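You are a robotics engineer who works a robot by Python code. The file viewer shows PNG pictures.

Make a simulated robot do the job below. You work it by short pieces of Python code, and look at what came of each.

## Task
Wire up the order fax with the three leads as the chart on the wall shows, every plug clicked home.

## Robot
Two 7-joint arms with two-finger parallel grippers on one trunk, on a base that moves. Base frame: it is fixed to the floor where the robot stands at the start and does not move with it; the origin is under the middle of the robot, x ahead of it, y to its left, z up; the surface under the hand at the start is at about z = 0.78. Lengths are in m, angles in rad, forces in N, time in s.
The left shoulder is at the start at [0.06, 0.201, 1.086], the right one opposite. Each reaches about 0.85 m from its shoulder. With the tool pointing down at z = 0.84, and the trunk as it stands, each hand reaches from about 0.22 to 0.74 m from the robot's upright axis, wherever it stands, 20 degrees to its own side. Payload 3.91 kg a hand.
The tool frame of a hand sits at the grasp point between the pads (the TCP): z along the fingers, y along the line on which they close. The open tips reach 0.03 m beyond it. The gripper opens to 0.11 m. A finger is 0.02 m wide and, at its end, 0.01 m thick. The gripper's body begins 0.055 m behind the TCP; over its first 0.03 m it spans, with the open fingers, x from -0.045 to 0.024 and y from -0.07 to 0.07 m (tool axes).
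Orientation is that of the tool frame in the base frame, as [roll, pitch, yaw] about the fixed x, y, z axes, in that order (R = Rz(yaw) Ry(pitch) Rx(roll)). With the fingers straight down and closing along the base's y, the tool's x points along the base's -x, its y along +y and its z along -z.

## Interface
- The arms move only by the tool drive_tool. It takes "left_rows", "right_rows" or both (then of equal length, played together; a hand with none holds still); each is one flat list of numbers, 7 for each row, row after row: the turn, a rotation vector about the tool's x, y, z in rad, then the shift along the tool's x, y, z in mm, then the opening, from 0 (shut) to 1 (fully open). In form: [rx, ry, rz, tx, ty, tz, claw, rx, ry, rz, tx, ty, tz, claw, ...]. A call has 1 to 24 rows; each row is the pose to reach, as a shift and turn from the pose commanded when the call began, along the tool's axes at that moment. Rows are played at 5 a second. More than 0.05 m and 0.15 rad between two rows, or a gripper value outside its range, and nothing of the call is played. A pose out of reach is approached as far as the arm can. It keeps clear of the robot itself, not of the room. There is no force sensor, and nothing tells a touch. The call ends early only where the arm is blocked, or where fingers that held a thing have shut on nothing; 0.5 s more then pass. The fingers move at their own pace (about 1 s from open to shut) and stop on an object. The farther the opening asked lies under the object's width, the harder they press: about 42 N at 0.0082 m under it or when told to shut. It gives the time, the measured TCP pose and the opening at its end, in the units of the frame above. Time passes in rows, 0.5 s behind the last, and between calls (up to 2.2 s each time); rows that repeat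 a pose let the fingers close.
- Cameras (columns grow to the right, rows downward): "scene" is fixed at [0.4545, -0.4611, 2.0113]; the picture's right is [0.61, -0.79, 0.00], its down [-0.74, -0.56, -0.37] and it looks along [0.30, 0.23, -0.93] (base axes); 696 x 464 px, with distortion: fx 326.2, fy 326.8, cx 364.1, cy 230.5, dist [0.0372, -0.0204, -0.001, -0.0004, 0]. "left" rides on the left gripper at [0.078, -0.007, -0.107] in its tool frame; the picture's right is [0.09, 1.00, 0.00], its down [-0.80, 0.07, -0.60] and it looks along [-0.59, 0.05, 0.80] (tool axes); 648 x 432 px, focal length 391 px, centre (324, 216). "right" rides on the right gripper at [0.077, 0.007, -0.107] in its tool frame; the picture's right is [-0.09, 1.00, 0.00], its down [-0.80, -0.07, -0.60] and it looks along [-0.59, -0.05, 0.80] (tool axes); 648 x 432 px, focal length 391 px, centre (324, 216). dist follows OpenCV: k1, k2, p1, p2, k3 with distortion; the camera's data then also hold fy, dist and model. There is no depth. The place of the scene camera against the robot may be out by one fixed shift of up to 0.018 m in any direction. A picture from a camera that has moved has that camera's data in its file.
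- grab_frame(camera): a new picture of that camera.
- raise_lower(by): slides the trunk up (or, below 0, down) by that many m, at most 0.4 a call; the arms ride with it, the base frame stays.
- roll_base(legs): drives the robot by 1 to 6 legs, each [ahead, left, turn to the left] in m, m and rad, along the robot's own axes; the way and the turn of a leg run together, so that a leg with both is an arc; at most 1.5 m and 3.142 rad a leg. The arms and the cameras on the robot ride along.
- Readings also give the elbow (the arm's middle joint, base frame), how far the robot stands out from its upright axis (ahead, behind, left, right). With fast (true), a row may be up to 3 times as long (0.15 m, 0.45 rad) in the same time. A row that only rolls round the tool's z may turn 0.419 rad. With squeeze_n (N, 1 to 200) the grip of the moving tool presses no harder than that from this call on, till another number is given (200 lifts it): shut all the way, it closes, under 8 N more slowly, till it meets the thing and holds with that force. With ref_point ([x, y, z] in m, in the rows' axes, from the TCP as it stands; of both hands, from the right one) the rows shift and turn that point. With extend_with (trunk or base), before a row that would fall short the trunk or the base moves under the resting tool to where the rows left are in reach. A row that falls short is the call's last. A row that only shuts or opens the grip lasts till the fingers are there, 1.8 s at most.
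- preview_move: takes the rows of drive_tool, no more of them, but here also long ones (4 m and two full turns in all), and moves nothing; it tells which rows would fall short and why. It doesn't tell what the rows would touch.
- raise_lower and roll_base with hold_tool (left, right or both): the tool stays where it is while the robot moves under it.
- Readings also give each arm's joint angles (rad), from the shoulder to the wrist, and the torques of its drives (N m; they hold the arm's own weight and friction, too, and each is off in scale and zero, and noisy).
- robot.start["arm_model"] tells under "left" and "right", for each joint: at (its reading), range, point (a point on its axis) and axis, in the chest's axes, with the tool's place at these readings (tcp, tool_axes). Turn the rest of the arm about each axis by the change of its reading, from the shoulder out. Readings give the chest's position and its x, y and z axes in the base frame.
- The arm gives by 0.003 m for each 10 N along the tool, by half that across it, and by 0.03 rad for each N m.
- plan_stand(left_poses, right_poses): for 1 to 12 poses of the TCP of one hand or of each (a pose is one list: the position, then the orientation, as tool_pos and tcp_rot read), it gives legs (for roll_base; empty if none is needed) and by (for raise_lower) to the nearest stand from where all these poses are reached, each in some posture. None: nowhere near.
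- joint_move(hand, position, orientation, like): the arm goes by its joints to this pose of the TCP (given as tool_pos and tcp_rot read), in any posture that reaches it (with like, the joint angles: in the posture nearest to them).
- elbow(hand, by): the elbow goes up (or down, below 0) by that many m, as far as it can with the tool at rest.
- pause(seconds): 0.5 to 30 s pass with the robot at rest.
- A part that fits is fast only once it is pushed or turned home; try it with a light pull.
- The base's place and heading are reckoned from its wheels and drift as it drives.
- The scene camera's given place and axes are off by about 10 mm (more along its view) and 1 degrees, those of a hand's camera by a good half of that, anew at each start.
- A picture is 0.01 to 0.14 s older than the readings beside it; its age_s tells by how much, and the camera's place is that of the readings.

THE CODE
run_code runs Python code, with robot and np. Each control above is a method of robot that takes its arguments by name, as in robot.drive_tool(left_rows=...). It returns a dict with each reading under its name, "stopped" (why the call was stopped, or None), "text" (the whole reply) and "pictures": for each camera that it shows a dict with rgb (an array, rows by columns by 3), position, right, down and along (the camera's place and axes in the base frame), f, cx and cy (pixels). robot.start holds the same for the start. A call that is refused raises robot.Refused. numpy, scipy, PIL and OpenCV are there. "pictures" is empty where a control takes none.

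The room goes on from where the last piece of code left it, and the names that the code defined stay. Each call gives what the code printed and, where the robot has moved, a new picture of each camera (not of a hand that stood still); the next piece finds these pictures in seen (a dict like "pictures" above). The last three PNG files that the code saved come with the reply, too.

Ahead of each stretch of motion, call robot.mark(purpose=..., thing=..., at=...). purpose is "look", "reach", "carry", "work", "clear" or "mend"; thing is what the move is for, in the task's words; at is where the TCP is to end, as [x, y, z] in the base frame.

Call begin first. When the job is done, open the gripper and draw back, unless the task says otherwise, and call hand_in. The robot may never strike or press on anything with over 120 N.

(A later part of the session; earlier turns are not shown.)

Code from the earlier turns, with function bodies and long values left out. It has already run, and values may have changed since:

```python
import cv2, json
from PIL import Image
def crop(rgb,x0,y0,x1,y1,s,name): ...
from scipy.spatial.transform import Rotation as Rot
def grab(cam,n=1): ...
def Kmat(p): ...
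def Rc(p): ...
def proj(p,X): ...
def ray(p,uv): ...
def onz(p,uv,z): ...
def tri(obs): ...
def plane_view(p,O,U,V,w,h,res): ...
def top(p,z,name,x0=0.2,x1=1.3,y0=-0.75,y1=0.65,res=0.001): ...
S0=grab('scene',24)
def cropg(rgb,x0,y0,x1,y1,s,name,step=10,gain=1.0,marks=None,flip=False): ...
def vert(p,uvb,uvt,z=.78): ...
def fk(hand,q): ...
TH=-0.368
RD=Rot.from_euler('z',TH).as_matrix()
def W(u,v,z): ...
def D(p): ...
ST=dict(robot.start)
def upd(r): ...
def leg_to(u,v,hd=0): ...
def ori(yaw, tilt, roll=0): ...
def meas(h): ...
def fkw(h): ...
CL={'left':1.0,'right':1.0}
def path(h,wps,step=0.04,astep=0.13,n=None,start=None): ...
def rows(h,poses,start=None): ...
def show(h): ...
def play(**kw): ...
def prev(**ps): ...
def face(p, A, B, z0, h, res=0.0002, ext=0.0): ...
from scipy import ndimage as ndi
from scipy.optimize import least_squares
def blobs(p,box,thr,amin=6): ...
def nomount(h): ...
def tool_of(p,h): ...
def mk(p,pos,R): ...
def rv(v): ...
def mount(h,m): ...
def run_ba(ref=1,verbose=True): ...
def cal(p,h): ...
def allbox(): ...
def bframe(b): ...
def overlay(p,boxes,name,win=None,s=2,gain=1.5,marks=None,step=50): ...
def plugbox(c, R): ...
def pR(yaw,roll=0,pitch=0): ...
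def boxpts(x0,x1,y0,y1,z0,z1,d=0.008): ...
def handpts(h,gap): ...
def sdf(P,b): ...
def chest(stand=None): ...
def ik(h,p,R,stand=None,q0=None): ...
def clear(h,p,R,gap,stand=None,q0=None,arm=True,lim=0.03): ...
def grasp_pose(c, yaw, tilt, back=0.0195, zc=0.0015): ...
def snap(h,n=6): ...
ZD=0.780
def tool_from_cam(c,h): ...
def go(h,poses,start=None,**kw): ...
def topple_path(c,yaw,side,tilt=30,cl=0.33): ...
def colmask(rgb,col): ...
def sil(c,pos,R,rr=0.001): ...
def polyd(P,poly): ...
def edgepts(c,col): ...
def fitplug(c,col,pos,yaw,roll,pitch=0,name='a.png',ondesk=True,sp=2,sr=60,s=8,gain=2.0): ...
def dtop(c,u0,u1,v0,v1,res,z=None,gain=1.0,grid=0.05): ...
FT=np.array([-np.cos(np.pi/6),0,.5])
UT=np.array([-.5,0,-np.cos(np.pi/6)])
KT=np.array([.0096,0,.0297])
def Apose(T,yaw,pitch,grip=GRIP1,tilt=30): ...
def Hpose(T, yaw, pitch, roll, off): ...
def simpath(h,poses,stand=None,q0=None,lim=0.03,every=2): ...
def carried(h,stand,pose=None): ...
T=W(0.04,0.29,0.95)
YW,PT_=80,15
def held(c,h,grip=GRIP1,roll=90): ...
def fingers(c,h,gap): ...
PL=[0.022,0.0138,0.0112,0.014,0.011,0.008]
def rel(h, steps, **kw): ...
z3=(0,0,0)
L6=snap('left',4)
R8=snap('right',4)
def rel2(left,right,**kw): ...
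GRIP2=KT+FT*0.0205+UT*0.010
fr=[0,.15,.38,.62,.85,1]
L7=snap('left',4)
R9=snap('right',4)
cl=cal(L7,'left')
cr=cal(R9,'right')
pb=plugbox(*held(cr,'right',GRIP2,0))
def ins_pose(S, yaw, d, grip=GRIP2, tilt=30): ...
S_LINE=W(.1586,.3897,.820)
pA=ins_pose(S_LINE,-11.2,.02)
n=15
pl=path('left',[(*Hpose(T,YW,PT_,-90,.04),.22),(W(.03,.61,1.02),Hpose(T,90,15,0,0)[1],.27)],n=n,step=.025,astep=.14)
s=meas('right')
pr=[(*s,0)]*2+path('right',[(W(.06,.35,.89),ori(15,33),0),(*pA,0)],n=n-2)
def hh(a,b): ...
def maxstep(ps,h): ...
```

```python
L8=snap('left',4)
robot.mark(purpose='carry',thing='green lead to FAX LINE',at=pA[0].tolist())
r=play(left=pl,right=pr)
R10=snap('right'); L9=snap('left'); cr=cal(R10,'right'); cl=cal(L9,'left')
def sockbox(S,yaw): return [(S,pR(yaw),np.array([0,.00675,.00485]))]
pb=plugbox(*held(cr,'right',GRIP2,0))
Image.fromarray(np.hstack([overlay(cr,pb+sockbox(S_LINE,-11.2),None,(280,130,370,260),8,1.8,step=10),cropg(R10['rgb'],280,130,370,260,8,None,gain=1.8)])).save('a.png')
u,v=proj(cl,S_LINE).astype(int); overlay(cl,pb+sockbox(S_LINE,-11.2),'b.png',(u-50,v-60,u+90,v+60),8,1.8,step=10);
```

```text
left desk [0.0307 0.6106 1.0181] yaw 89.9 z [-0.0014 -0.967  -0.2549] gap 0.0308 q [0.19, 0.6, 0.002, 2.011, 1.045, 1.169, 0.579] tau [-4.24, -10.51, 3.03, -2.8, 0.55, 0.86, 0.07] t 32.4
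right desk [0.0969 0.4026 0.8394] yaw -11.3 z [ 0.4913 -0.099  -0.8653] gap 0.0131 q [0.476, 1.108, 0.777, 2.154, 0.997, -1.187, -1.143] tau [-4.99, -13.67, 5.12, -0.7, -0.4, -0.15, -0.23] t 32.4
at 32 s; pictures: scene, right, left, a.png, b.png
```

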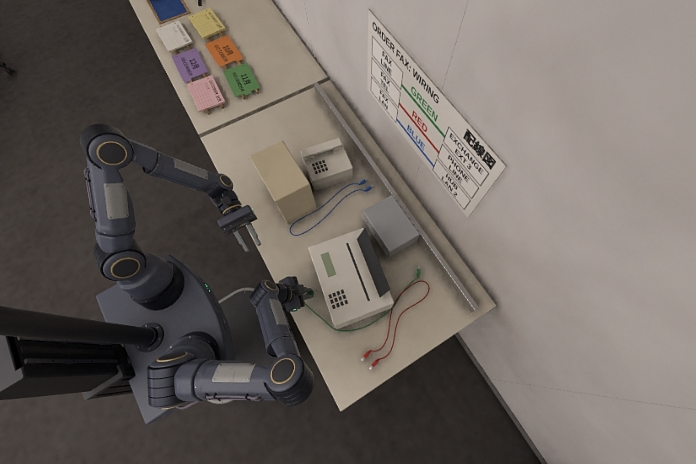

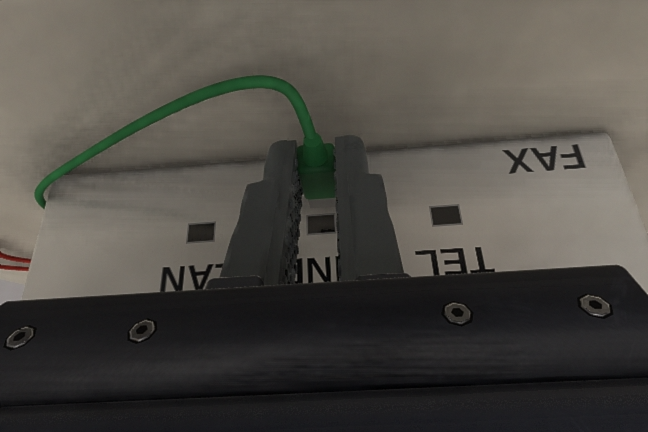

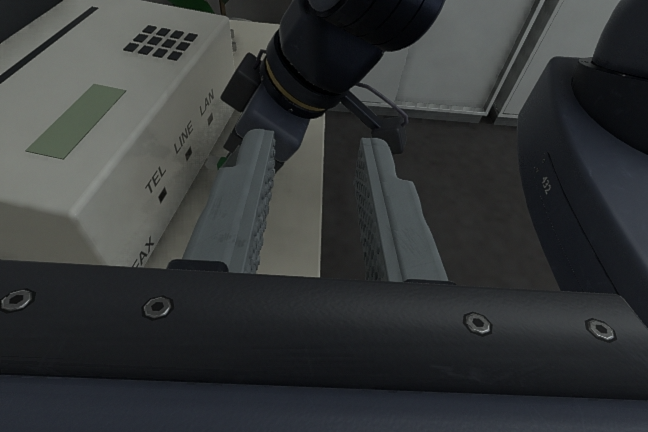

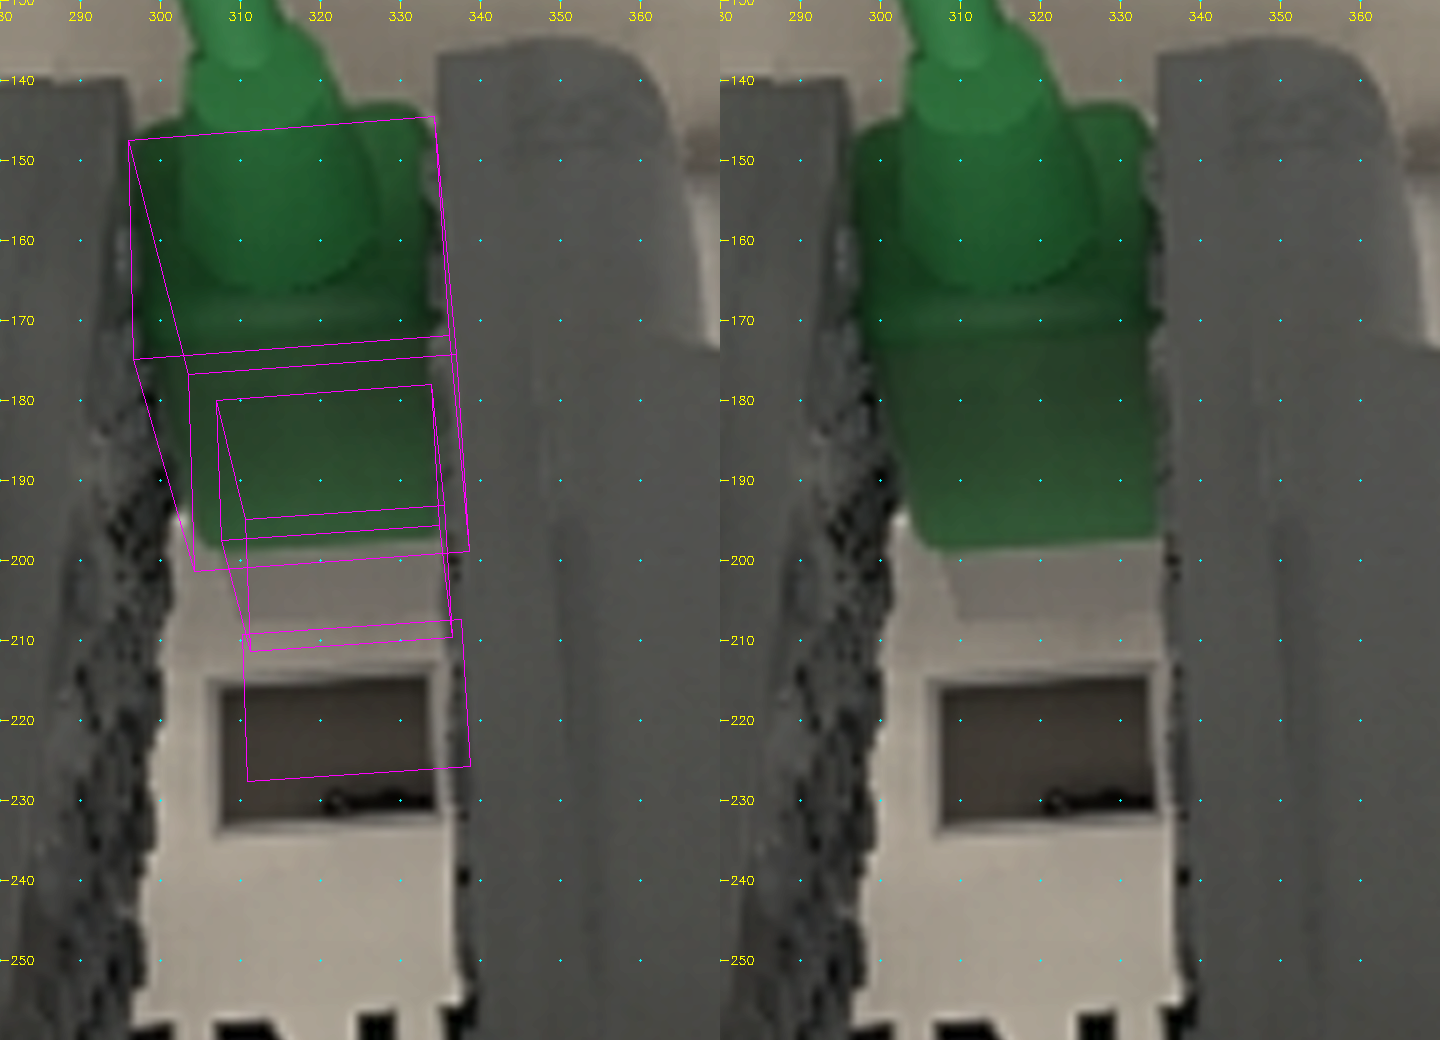

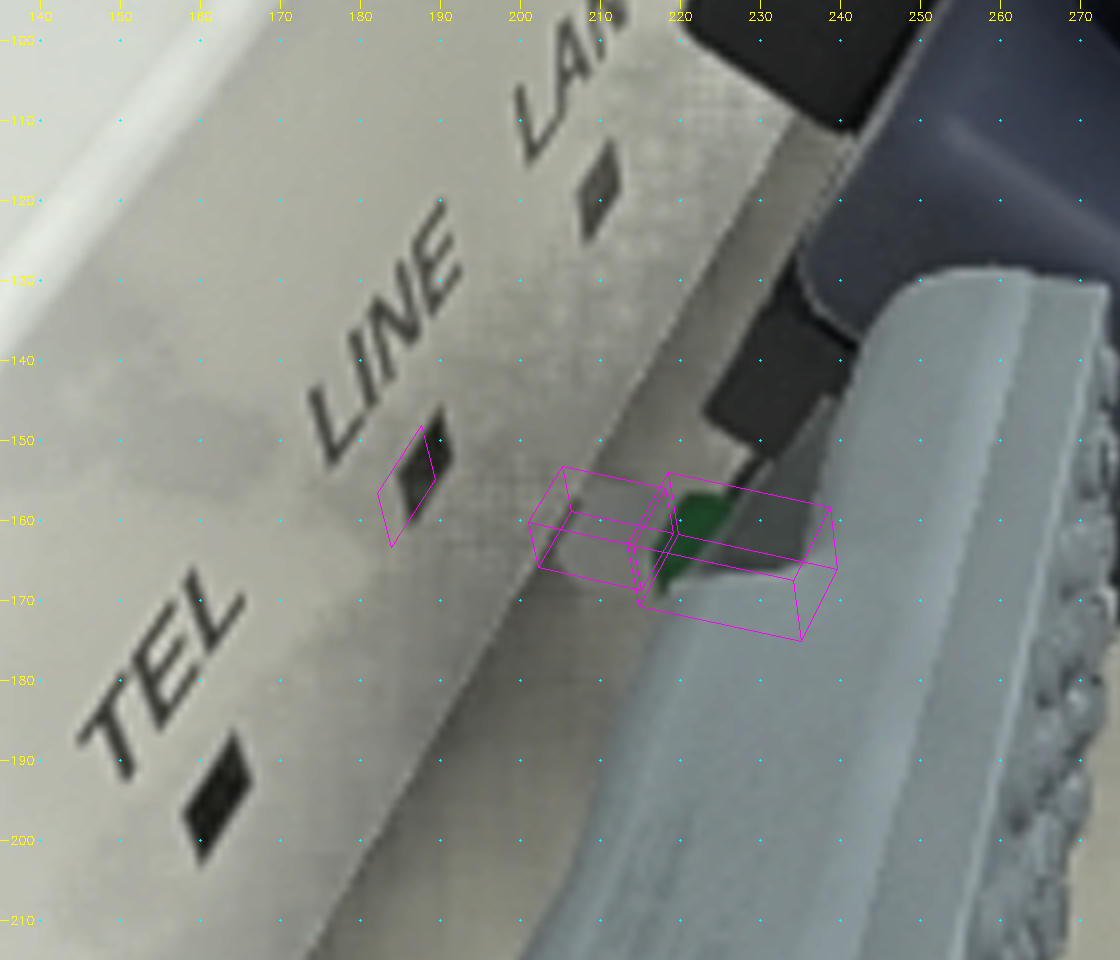

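```python
def sockc(p,uv,w=20,h=15):
    x0,y0=int(uv[0]-w),int(uv[1]-h); g=p['rgb'][y0:y0+2*h+1,x0:x0+2*w+1].astype(np.float32).mean(2); G=cv2.resize(g,None,fx=8,fy=8,interpolation=cv2.INTER_CUBIC)
    cy,cx=int((uv[1]-y0+.5)*8),int((uv[0]-x0+.5)*8); lo=np.median(G[cy-12:cy+12,cx-12:cx+12]); hi=np.percentile(G,85)
    lab,_=ndi.label(ndi.binary_opening(G<lo+(hi-lo)*.3,iterations=4)); m=ndi.binary_fill_holes(lab==lab[cy,cx]); c=ndi.center_of_mass(m)
    return np.array([x0+(c[1]+.5)/8-.5,y0+(c[0]+.5)/8-.5]),m.sum()/64
def fitsocks(c,uvs,offs,S,yaw,pitchsp=0.060):
    cs=[sockc(c,q) for q in uvs]; print([(np.round(a,2).tolist(),round(b)) for a,b in cs]); U=np.array([a for a,b in cs])
    def f(x): return np.r_[(proj(c,x[:3]/1000+np.outer(offs,pR(x[3],x[4])[:,1])*pitchsp)-U).ravel()/.15,(x[3]-yaw)/2,x[4]/.5]
    o=least_squares(f,np.r_[S*1000,yaw,0]); print('socket',D(o.x[:3]/1000),'yaw,roll',o.x[3:],'res',np.round(o.fun,1)); return o.x[:3]/1000,o.x[3]
S,yw=fitsocks(cr,[(201.5,232),(321,223),(446,215)],[-1,0,1],S_LINE,-11.2)
print('left cam'); fitsocks(cl,[(210,119),(188,153),(162,195)],[-1,0,1],S_LINE,-11.2)
print('tri',D(tri([(cr,sockc(cr,(321,223))[0]),(cl,sockc(cl,(188,153),7,10)[0])])[0]))
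GRIP2=KT+FT*0.020+UT*0.0094
P,Rp=held(cr,'right',GRIP2,0); print('socket from nose tip (fwd,left,up) mm',Rp.T@(S-P)*1000-[14,0,0], 'plug axes',Rot.from_matrix(RD.T@Rp).as_euler('xyz',degrees=True))
print('foot of face',[D(onz(cr,q,ZD)) for q in [(150,167),(450,142)]])
cropg(R10['rgb'],170,200,240,260,10,'a.png',gain=1.8);
```

```text
[([200.76, 232.07], 439), ([320.79, 223.63], 467), ([445.34, 214.97], 484)]
socket [0.1597 0.3875 0.8225] yaw,roll [-10.794   -0.0118] res [-0.  -0.1  0.   0.2 -0.  -0.1  0.2 -0. ]
left cam
[([209.85, 119.06], 32), ([188.15, 153.36], 42), ([162.15, 194.77], 53)]
socket [0.1566 0.387  0.8209] yaw,roll [-10.7647   0.1062] res [-0.  -0.3  0.   0.6 -0.  -0.2  0.2  0.2]
tri [0.1557 0.3889 0.8237]
socket from nose tip (fwd,left,up) mm [22.3899 -3.0156  1.8232] plug axes [ -0.113   -0.3001 -11.1936]
foot of face [array([0.1463, 0.2945, 0.78  ]), array([0.1762, 0.4555, 0.78  ])]
at 32 s; pictures: a.png
```

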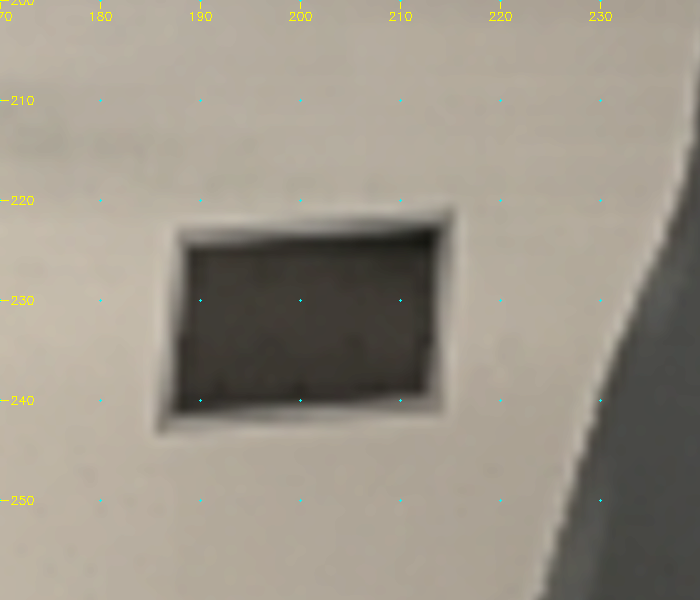

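```python
YT=np.array([0,1.,0])
def pv(f,l=0,u=0): return FT*f+YT*l+UT*u
rel('right',[(z3,pv(9,-2.2,1.3),0),(z3,pv(16,-3,1.8),0),(z3,pv(19.4,-3,1.8),0)])
def look_ins(h,S,yaw,offs,name='a.png',gain=1.8):
    p=snap(h); c=cal(p,h); uvs=proj(c,S+np.outer(offs,pR(yaw)[:,1])*.06); S,yw=fitsocks(c,uvs,offs,S,yaw); P,Rp=held(c,h,GRIP2,0); e=Rp.T@(S-P)*1000-[14,0,0]
    print('socket from nose tip (fwd,left,up) mm',np.round(e,2),'plug rpy',np.round(Rot.from_matrix(RD.T@Rp).as_euler('xyz',degrees=True),1))
    Image.fromarray(np.hstack([overlay(c,plugbox(P,Rp)+sockbox(S,yw),None,(280,125,360,235),8,gain,step=10),cropg(p['rgb'],280,125,360,235,8,None,gain=gain)])).save(name); return c,S,yw,e
c,S,yw,e=look_ins('right',S,yw,[-1,1]); tau0=np.array(ST['right_joint torques']); S4=grab('scene',4)
```

```text
right desk [0.1143 0.397  0.8426] yaw -11.3 z [ 0.4916 -0.0978 -0.8653] gap 0.0131 q [0.499, 1.1, 0.789, 2.101, 1.019, -1.152, -1.213] tau [-5.17, -13.54, 5.14, -0.82, -0.52, -0.2, -0.17] t 33.3
[([192.14, 212.33], 507), ([461.15, 192.54], 575)]
socket [0.1583 0.3875 0.8209] yaw,roll [-11.0005   0.0281] res [ 0.   0.  -0.  -0.  -0.1  0.1]
socket from nose tip (fwd,left,up) mm [ 2.9   0.09 -0.27] plug rpy [ -0.   -0.3 -11.4]
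at 33 s; pictures: scene, right, a.png
```

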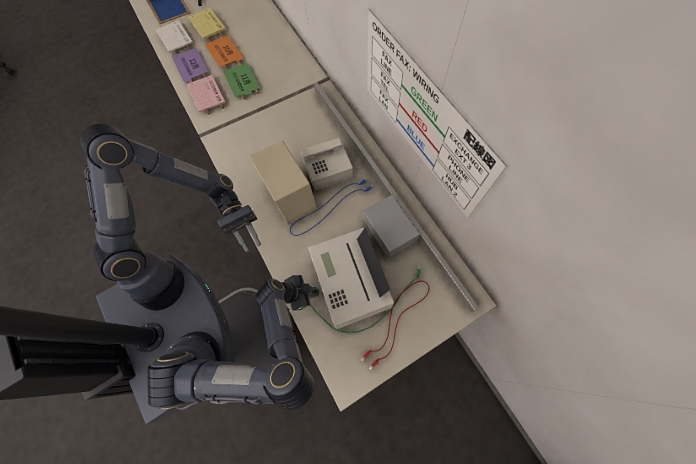

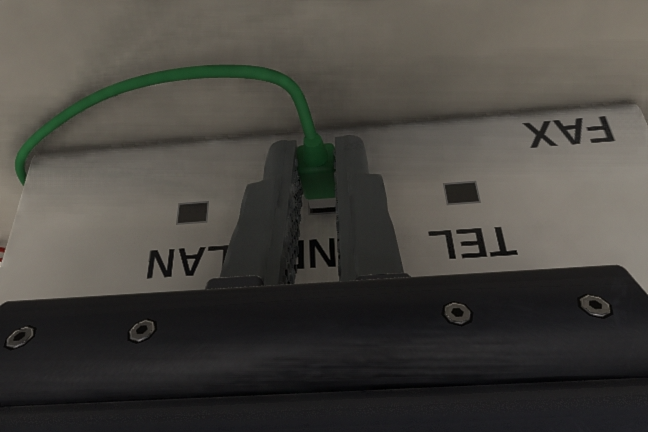

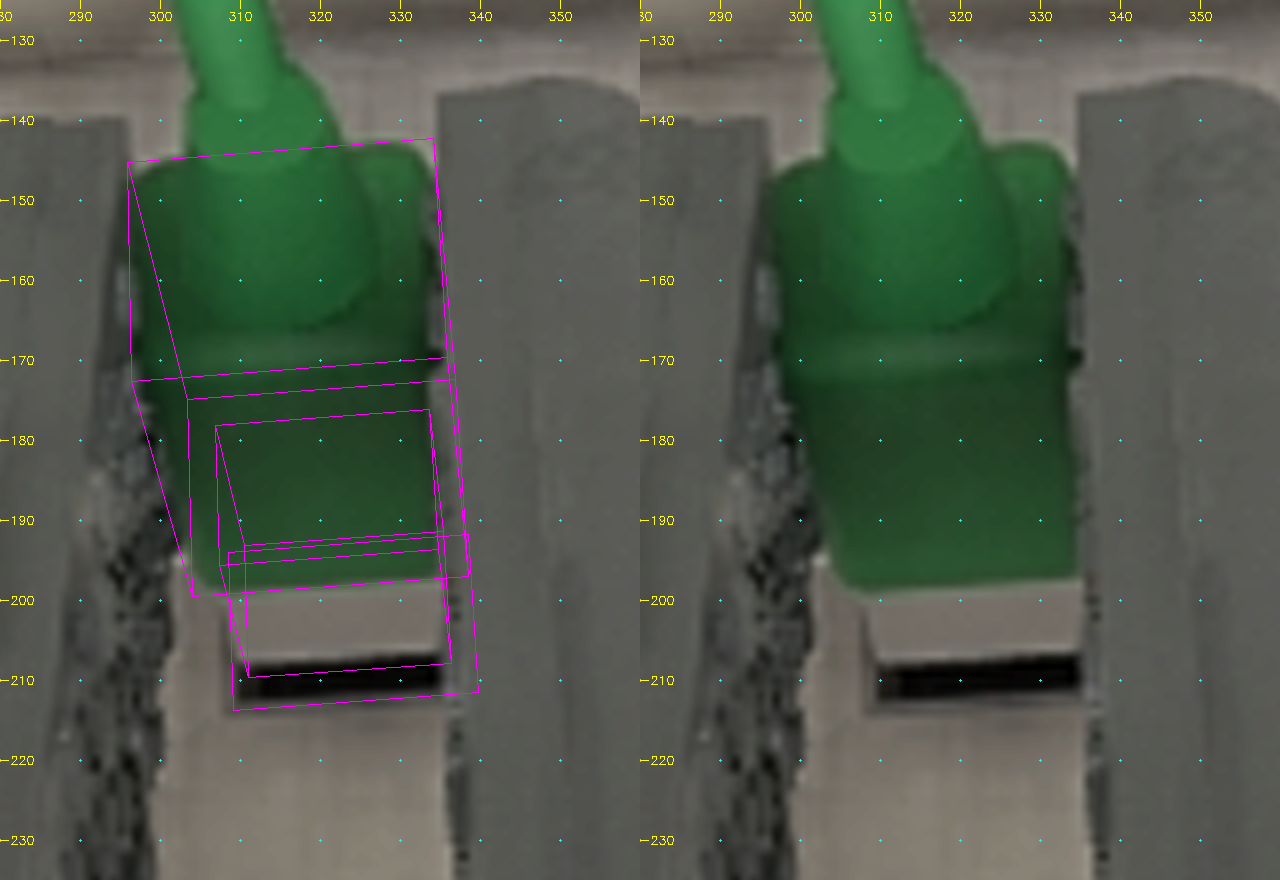

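```python
def force(h,tau0):
    q=ST[h+'_joint angles']; p,R,pts,ax=fk(h,q); P=p+R@GRIP2; J=np.cross(ax,P-pts); w=1/np.array([.3,.35,.2,.25,.08,.08,.05])
    F=np.linalg.lstsq(J*w[:,None],(np.array(ST[h+'_joint torques'])-tau0)*w,rcond=None)[0]; Ft=R.T@F; return np.round([Ft@FT,Ft[1],Ft@UT],1)
robot.mark(purpose='work',thing='green lead: push into FAX LINE',at=ins_pose(S,yw,-.014)[0].tolist())
rel('right',[(z3,pv(3,.3,-.2),0),(z3,pv(7,.3,-.2),0),(z3,pv(11,.3,-.2),0)])
c,S,yw,e=look_ins('right',S,yw,[-1,1]); print('force',force('right',tau0))
```

```text
right desk [0.1252 0.3942 0.841 ] yaw -11.3 z [ 0.4877 -0.0998 -0.8673] gap 0.0131 q [0.497, 1.096, 0.785, 2.068, 1.037, -1.129, -1.248] tau [-5.43, -14.03, 4.88, -2.88, -0.95, -0.17, -0.25] t 34.2
[([183.26, 203.66], 552), ([465.93, 182.76], 626)]
socket [0.1574 0.388  0.8204] yaw,roll [-10.7539  -0.031 ] res [-0.  -0.   0.   0.   0.1 -0.1]
socket from nose tip (fwd,left,up) mm [-6.33 -0.23 -0.33] plug rpy [ -0.2   0.1 -11.2]
force [ 4.7  0.9 -2.8]
at 34 s; pictures: scene, right, a.png
```

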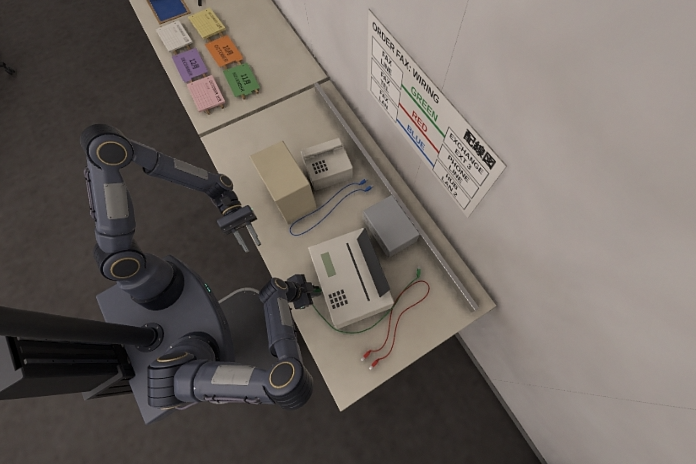

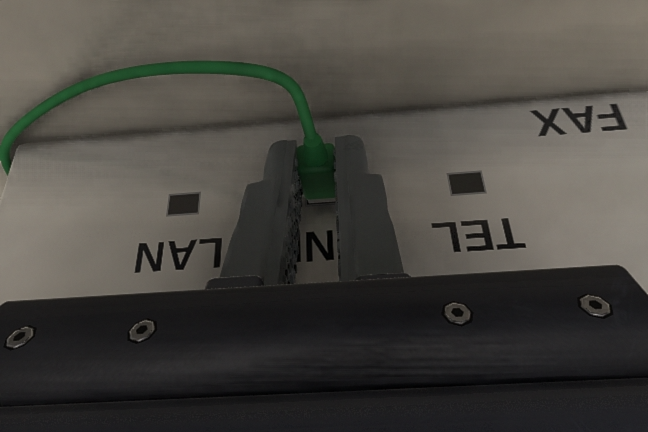

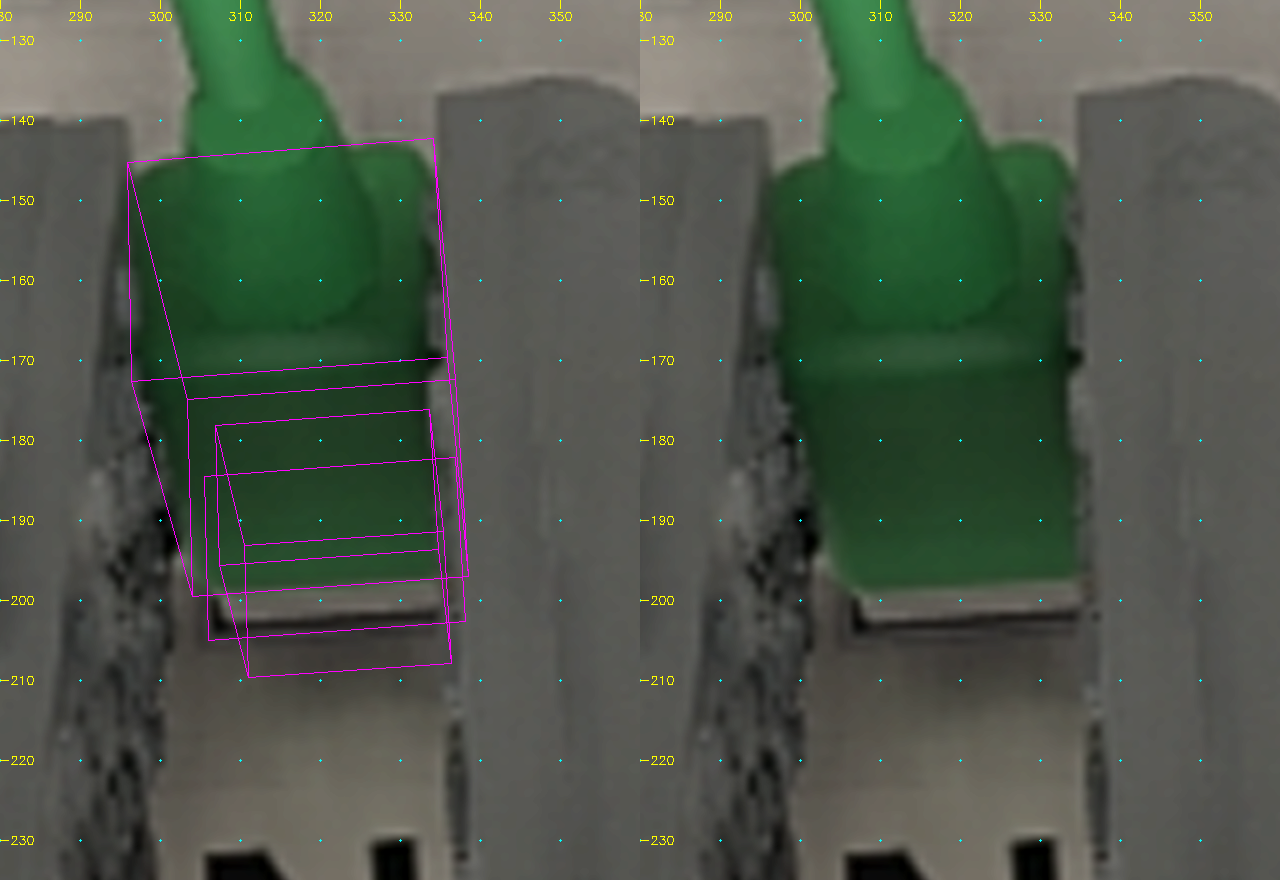

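```python
rel('right',[(z3,pv(4),0),(z3,pv(8),0),(z3,pv(11),0)])
c,S,yw,e=look_ins('right',S,yw,[-1,1]); print('force',force('right',tau0))
def faxkeys():
    s=grab('scene',6); b=blobs(s,(318,280,358,318),70,2); return s,b[:,:2].mean(0),len(b)
print(faxkeys()[1:],blobs(S0,(325,286,350,311),70,2)[:,:2].mean(0))
```

```text
right desk [0.1304 0.3932 0.8432] yaw -11.2 z [ 0.4802 -0.0973 -0.8718] gap 0.0131 q [0.496, 1.093, 0.782, 2.04, 1.063, -1.11, -1.281] tau [-4.12, -17.56, 5.47, -6.54, -2.43, -0.44, -0.23] t 35.0
[([176.97, 197.03], 582), ([469.7, 175.57], 665)]
socket [0.1584 0.3881 0.8204] yaw,roll [-10.8717   0.0139] res [ 0.   0.  -0.  -0.  -0.1  0. ]
socket from nose tip (fwd,left,up) mm [-12.55  -0.28  -0.43] plug rpy [ -0.2   0.6 -11.1]
force [13.6  1.2 -2.7]
(array([334.1073, 300.078 ]), 15) [337.6733 298.675 ]
at 35 s; pictures: scene, right, a.png
```

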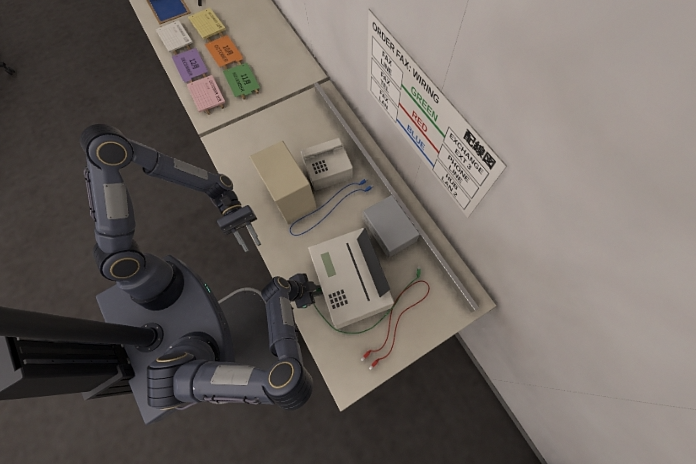

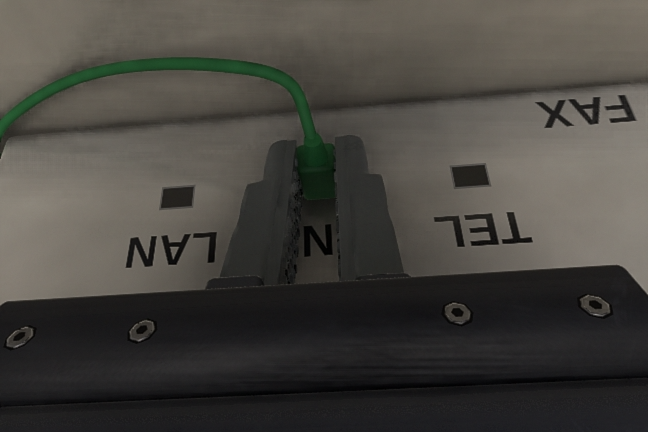

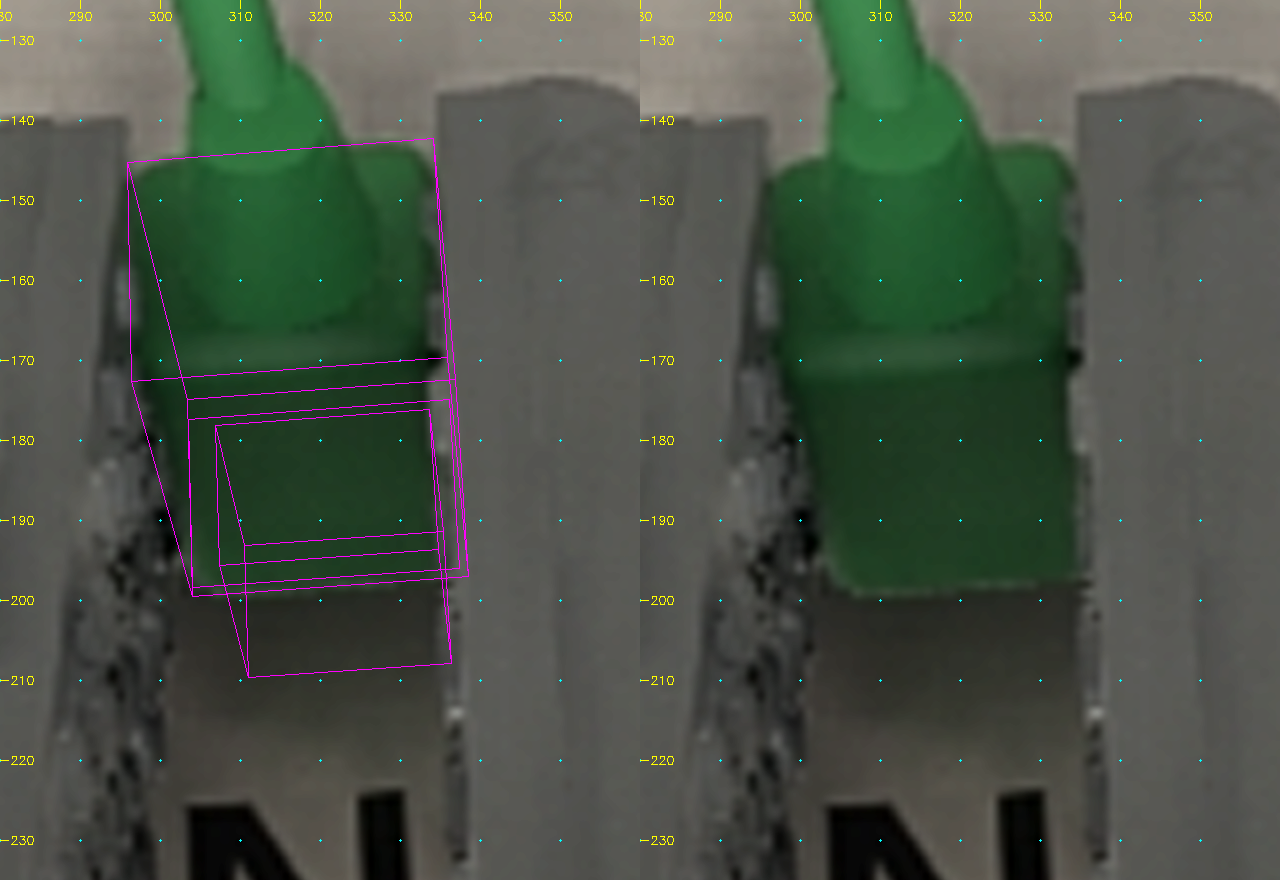

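```python
rel('right',[(z3,pv(2),0),(z3,pv(4),0)])
c,S,yw,e=look_ins('right',S,yw,[-1,1]); print('force',force('right',tau0))
def shift(ref,s,box):
    x0,y0,x1,y1=box; a=ref['rgb'][y0:y1,x0:x1].astype(np.float32).mean(2); b=s['rgb'][y0:y1,x0:x1].astype(np.float32).mean(2)
    cc,M=cv2.findTransformECC(a,b,np.eye(2,3,dtype=np.float32),cv2.MOTION_TRANSLATION,(3,100,1e-6),None,1); return np.round(M[:,2],2),round(cc,3)
s=grab('scene',6); print('fax shift px',shift(S0,s,(328,286,350,311)),shift(S0,s,(316,238,356,280)))
```

```text
right desk [0.1307 0.3932 0.8435] yaw -11.0 z [ 0.4736 -0.0945 -0.8757] gap 0.0131 q [0.494, 1.091, 0.782, 2.033, 1.077, -1.103, -1.293] tau [-4.1, -19.36, 6.32, -9.28, -3.54, -0.6, -0.25] t 35.6
[([176.65, 196.44], 579), ([469.56, 175.53], 662)]
socket [0.158  0.3874 0.8216] yaw,roll [-10.9741   0.0118] res [ 0.   0.  -0.  -0.  -0.1  0. ]
socket from nose tip (fwd,left,up) mm [-12.66  -0.31  -0.53] plug rpy [ -0.2   1.  -11.1]
force [19.6  1.9 -1.8]
fax shift px (array([ 0.03, -0.02], dtype=float32), 0.989) (array([ 0.11, -0.03], dtype=float32), 0.964)
at 36 s; pictures: scene, a.png
```

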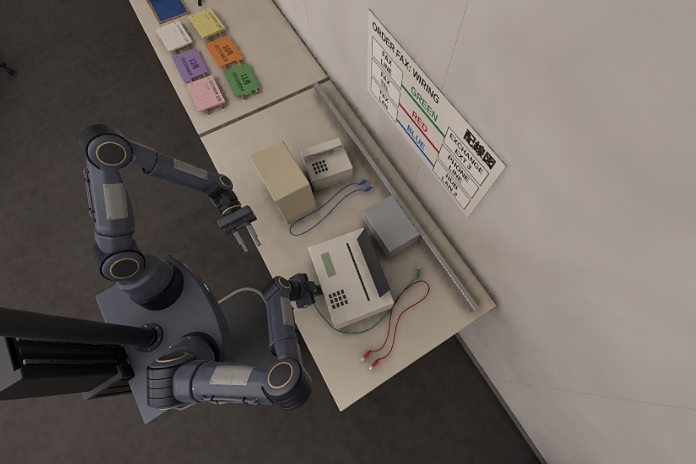

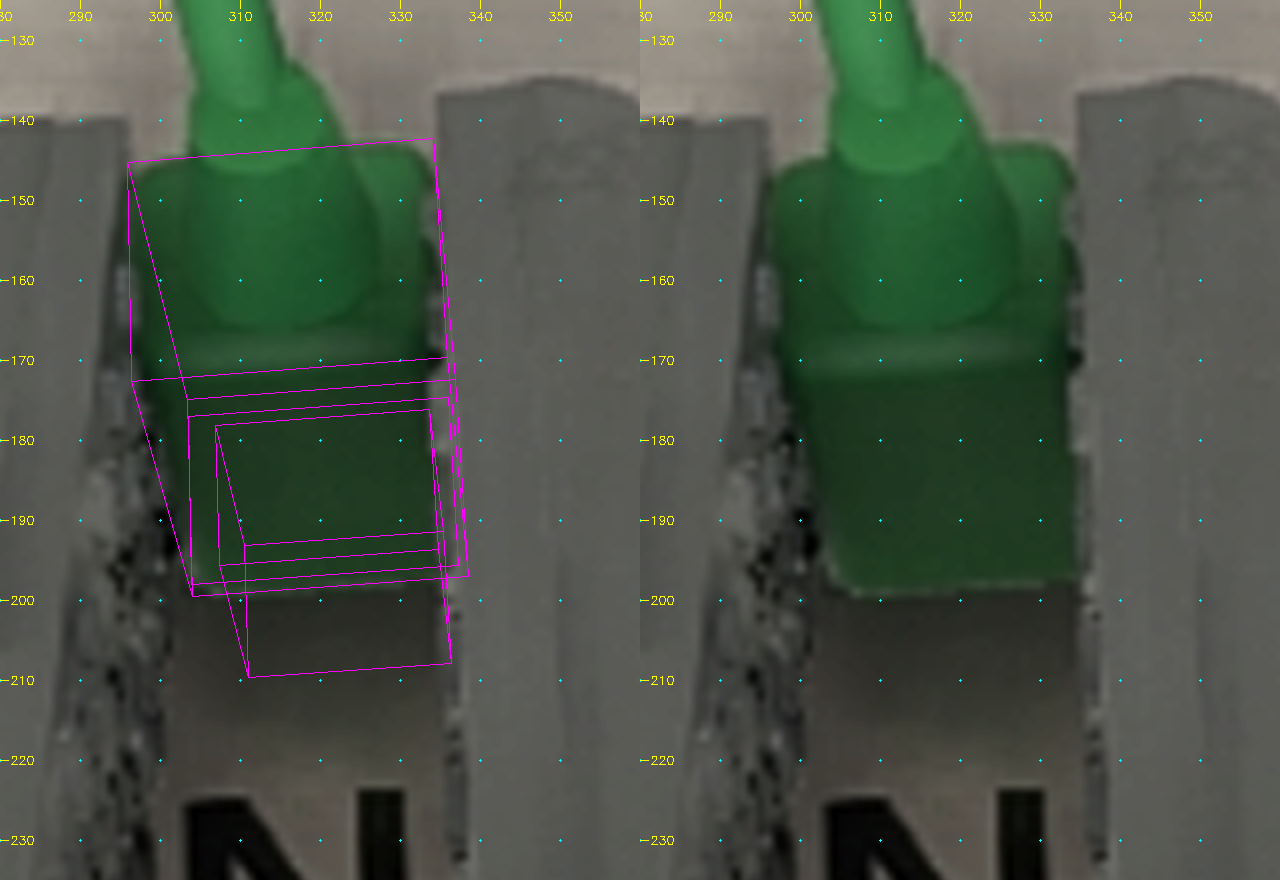

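```python
robot.mark(purpose='work',thing='green lead in FAX LINE: light pull',at=ST['right_tool_pos'])
rel('right',[(z3,pv(-7),0),(z3,pv(-12),0),(z3,pv(-14.5),0)])
c,S,yw,e=look_ins('right',S,yw,[-1,1]); print('force',force('right',tau0))
s=grab('scene',8); cs=cal(s,'scene'); Image.fromarray(dtop(cs,0,.62,0,.55,.0006,ZD+.007,gain=1.3)).save('b.png')
```

```text
right desk [0.1302 0.3933 0.8427] yaw -11.2 z [ 0.4966 -0.099  -0.8623] gap 0.0131 q [0.504, 1.1, 0.789, 2.059, 1.026, -1.129, -1.255] tau [-5.34, -11.85, 4.08, 1.74, 0.72, -0.14, -0.17] t 36.5
[([176.81, 197.59], 589), ([469.53, 175.61], 666)]
socket [0.1598 0.3882 0.8202] yaw,roll [-10.9151  -0.0073] res [-0. -0.  0.  0.  0. -0.]
socket from nose tip (fwd,left,up) mm [-12.52  -0.34  -0.31] plug rpy [ -0.1  -0.4 -11.2]
force [-6.5 -1.4 -0.2]
at 37 s; pictures: scene, a.png, b.png
```

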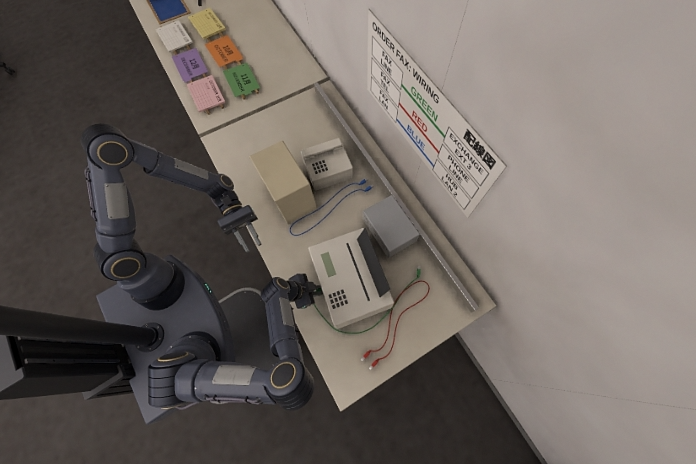

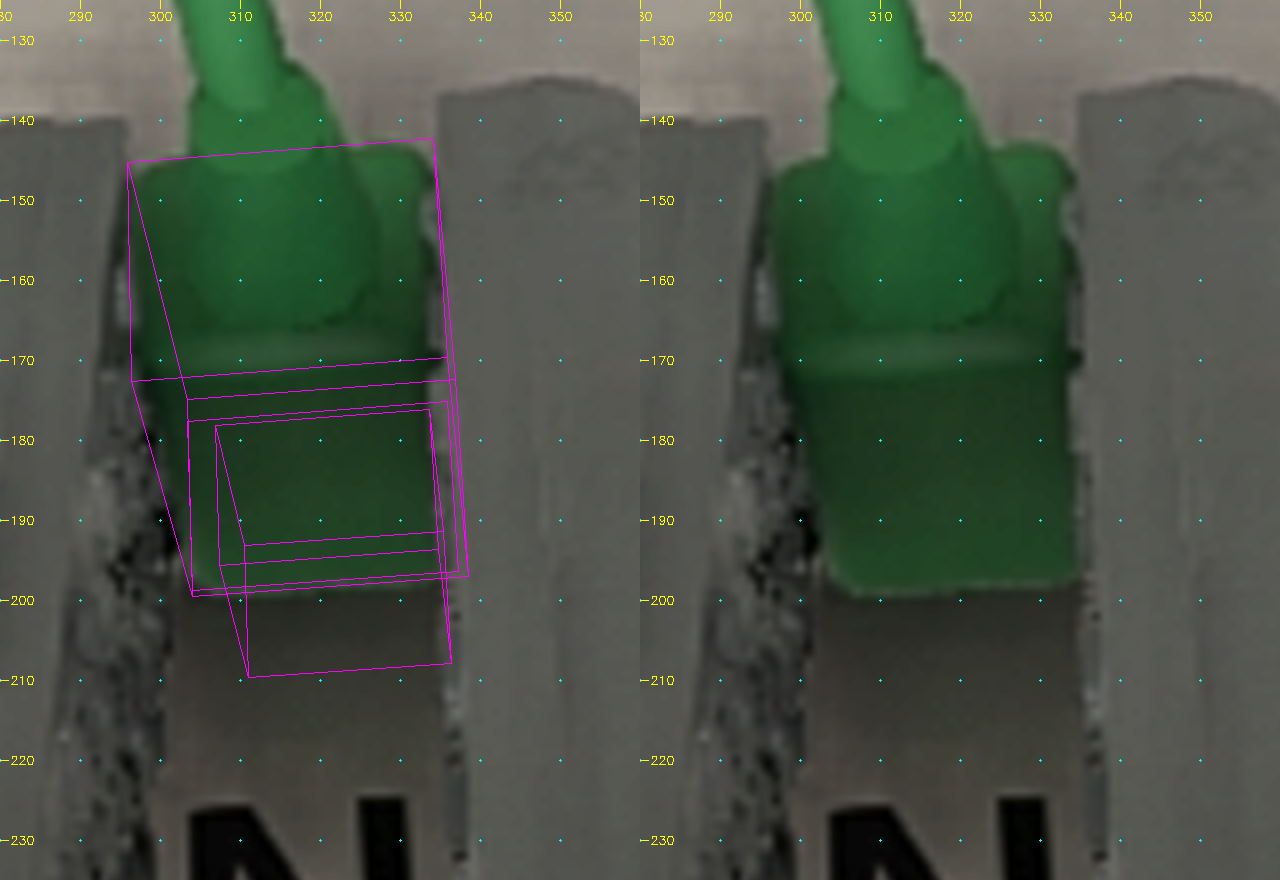

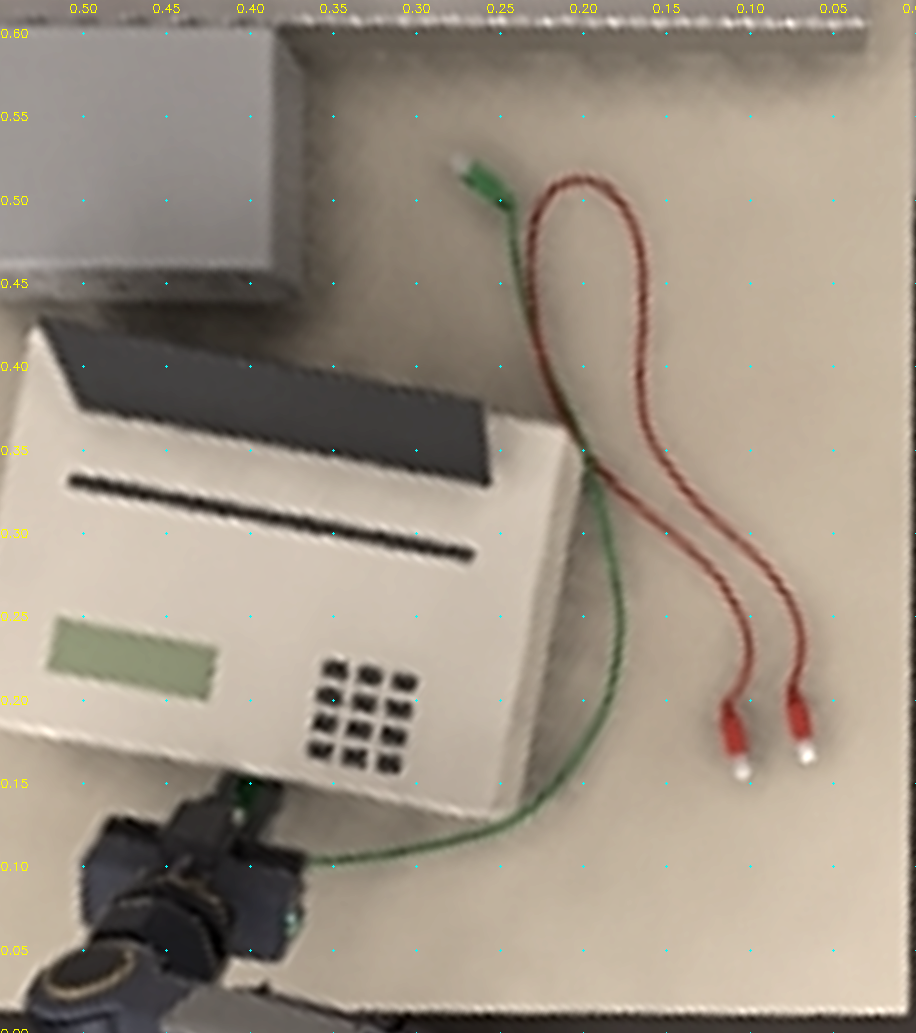

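```python
def uncarried(stand,p,R):
    c0,C0=chest(); c1,C1=chest(stand); return c0+C0@C1.T@(p-c1),Rot.from_matrix(C0@C1.T@R).as_matrix()
def simbase(stand,poses=None):
    c,Cc=chest(); d=D(c); h0=np.arctan2(Cc[1,0],Cc[0,0])-TH
    for a in (.33,.66,1):
        st=tuple(np.array([d[0],d[1],h0])*(1-a)+np.array(stand)*a)
        for h in('left','right'):
            p,R=carried(h,st,(poses or {}).get(h)); print(a,h,np.round(D(p),3),clear(h,p,R,CL[h]*.11,st)[0])
def release(h,back=4.0,cl=.26):
    rel(h,[(z3,pv(back),0),(z3,pv(back),cl)])
g2=W(.519,.270,ZD+.007); standG=(-0.255,0.42,0.25)
robot.mark(purpose='clear',thing='green lead in FAX LINE',at=W(.09,.39,.93).tolist())
release('right')
p0,R0_=meas('right'); e=uncarried(standG,W(.45,.21,.97),ori(45,30))
pr=path('right',[(p0-R0_[:,2]*.05,R0_,.28),(W(.08,.35,.96),ori(5,30),.33),(W(.14,.22,.985),ori(22,30),.33),(*e,.33)])
simpath('right',pr); simbase(standG,{'right':e}); print(min(hh((*meas('left'),.27),b) for b in pr))
```

```text
right desk [0.1295 0.3938 0.8417] yaw -11.2 z [ 0.489  -0.0932 -0.8673] gap 0.0285 q [0.504, 1.098, 0.789, 2.053, 1.038, -1.119, -1.265] tau [-5.33, -14.02, 5.46, -1.2, -0.35, -0.22, -0.21] t 37.7
1 [0.103 0.392 0.893] {} [ 0.53  0.95  0.89  2.17  1.17 -1.13 -1.3 ] 0.0
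3 [0.085 0.358 0.947] {} [ 0.76  0.69  1.05  2.26  1.35 -0.91 -1.66] 0.0
5 [0.104 0.297 0.97 ] {} [ 1.08  0.6   1.19  2.16  1.62 -0.71 -2.27] 0.0
7 [0.138 0.229 0.983] {} [ 1.3   0.76  1.37  1.94  1.86 -0.81 -2.9 ] 0.0
9 [0.201 0.203 0.978] {} [ 1.2   1.16  1.6   1.72  1.57 -1.19 -2.98] 0.0239
11 [0.261 0.186 0.972] {} [ 1.07  1.11  1.42  1.59  1.57 -1.05 -2.98] 0.0653
12 [0.288 0.178 0.969] {} [ 1.01  1.09  1.34  1.53  1.57 -0.98 -2.98] 0.0849
0.33 left [0.058 0.601 1.02 ] {}
0.33 right [0.345 0.187 0.97 ] {'finger-tray': 0.0124}
0.66 left [0.084 0.591 1.02 ] {}
0.66 right [0.398 0.198 0.97 ] {'finger-tray': 0.0299}
1 left [0.11  0.581 1.02 ] {'body-exch': 0.0267}
1 right [0.45 0.21 0.97] {}
0.11014307954338211
at 38 s; pictures: scene, right
```

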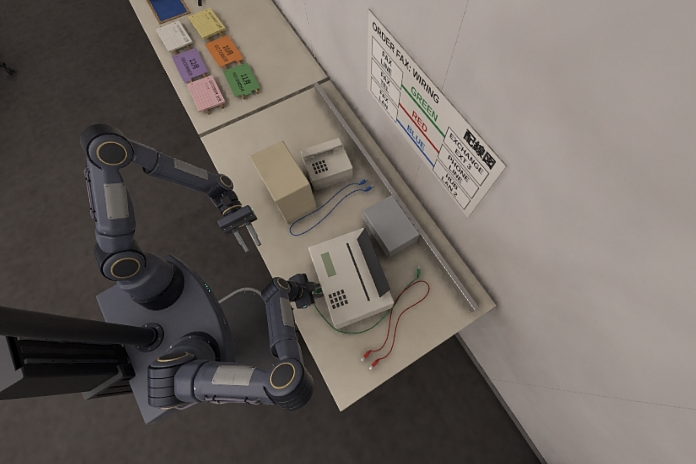

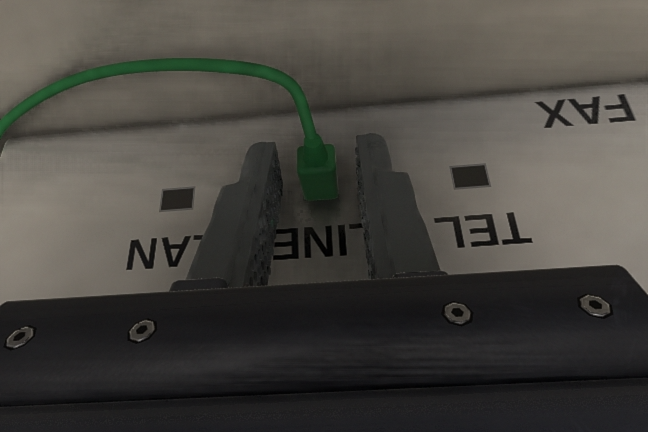

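```python
e=uncarried(standG,W(.45,.19,.98),ori(50,30))
pr=path('right',[(p0-R0_[:,2]*.04,ori(-3,31),.28),(W(.075,.35,.915),ori(35,38),.33),(W(.085,.27,.96),ori(48,40),.33),(W(.16,.18,.975),ori(45,35),.33),(*e,.33)])
simpath('right',pr,every=1); print(min(hh((*meas('left'),.27),b) for b in pr),maxstep(pr,'right')); prev(right=pr)
```

```text
0 [0.117 0.396 0.864] {'finger-fax': 0.0169} [ 0.53  1.03  0.82  2.12  1.05 -1.08 -1.33] 0.0
1 [0.108 0.394 0.879] {'finger-fax': 0.0229} [ 0.57  0.96  0.85  2.18  1.05 -1.02 -1.4 ] 0.0
2 [0.102 0.387 0.885] {'finger-fax': 0.0246} [ 0.63  0.91  0.86  2.22  1.01 -0.93 -1.48] 0.0
3 [0.096 0.379 0.891] {'finger-fax': 0.0264} [ 0.7   0.86  0.86  2.26  0.98 -0.82 -1.58] 0.0
4 [0.091 0.371 0.898] {'finger-fax': 0.0286} [ 0.77  0.8   0.87  2.28  0.96 -0.69 -1.68] 0.0
5 [0.084 0.363 0.905] {} [ 0.84  0.73  0.86  2.3   0.95 -0.53 -1.8 ] 0.0
6 [0.078 0.353 0.912] {} [ 0.88  0.65  0.81  2.3   0.95 -0.35 -1.93] 0.0
7 [0.077 0.33  0.926] {} [ 0.8   0.48  0.58  2.26  0.93 -0.03 -1.99] 0.0
8 [0.082 0.296 0.945] {} [ 0.73  0.38  0.37  2.17  0.72  0.27 -1.88] 0.0
9 [0.092 0.263 0.96 ] {} [ 0.73  0.35  0.29  2.05  0.59  0.47 -1.84] 0.0
10 [0.115 0.233 0.966] {} [ 0.68  0.38  0.22  1.92  0.5   0.56 -1.74] 0.0
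11 [0.139 0.205 0.971] {} [ 0.65  0.42  0.16  1.79  0.42  0.63 -1.65] 0.0
12 [0.164 0.183 0.975] {} [ 0.61  0.47  0.12  1.66  0.36  0.7  -1.57] 0.0
13 [0.195 0.174 0.976] {} [ 0.55  0.53  0.08  1.53  0.31  0.74 -1.47] 0.0
14 [0.226 0.168 0.977] {} [ 0.49  0.6   0.04  1.4   0.27  0.78 -1.38] 0.0
15 [0.255 0.163 0.978] {} [ 0.44  0.68  0.    1.26  0.24  0.83 -1.3 ] 0.0
16 [0.284 0.158 0.979] {} [ 0.4   0.76 -0.03  1.11  0.22  0.89 -1.22] 0.0
0.11722429272699025 (np.float64(0.039770911250939386), 0.124944242487235)
every row is in reach
at 38 s; pictures: scene
```

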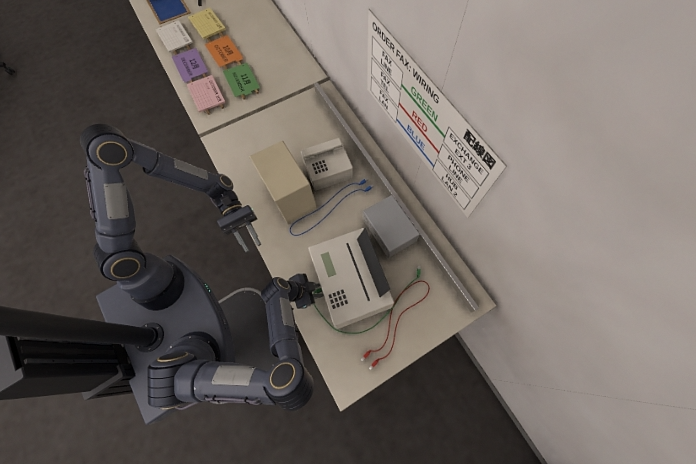

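```python
p,R=grasp_pose(g2,45,30,zc=0.04)
robot.mark(purpose='reach',thing='green lead, second plug',at=p.tolist())
r=play(right=pr); assert not r['stopped']
r=upd(robot.roll_base(legs=[leg_to(*standG)])); assert not r['stopped']
c=cal(snap('right'),'right')
def colmask(rgb,col):
    a=rgb.astype(float)+1; s=a.sum(2); r,g,b=a[...,0]/s,a[...,1]/s,a[...,2]/s
    return {'green':(g-r+.03)/0.11,'red':(r-g-0.02)/0.17,'blue':(b-r+0.05)/0.17}[col]
gp,ga=fitplug(c,'green',g2,45,90,s=12)
```

```text
right desk [0.2857 0.1567 0.9813] yaw 38.5 z [ 0.3877  0.3108 -0.8678] gap 0.0357 q [0.3, 0.756, -0.22, 1.121, 0.379, 0.913, -1.307] tau [-6.14, -17.7, 1.55, -6.2, 0.39, -0.04, -0.18] t 42.1
plug u,v,z,yaw,roll,pitch [517.3 266.6 787.5  49.3  82.8   0.1] rms 0.4 121
at 44 s; pictures: scene, right, left, a.png
```

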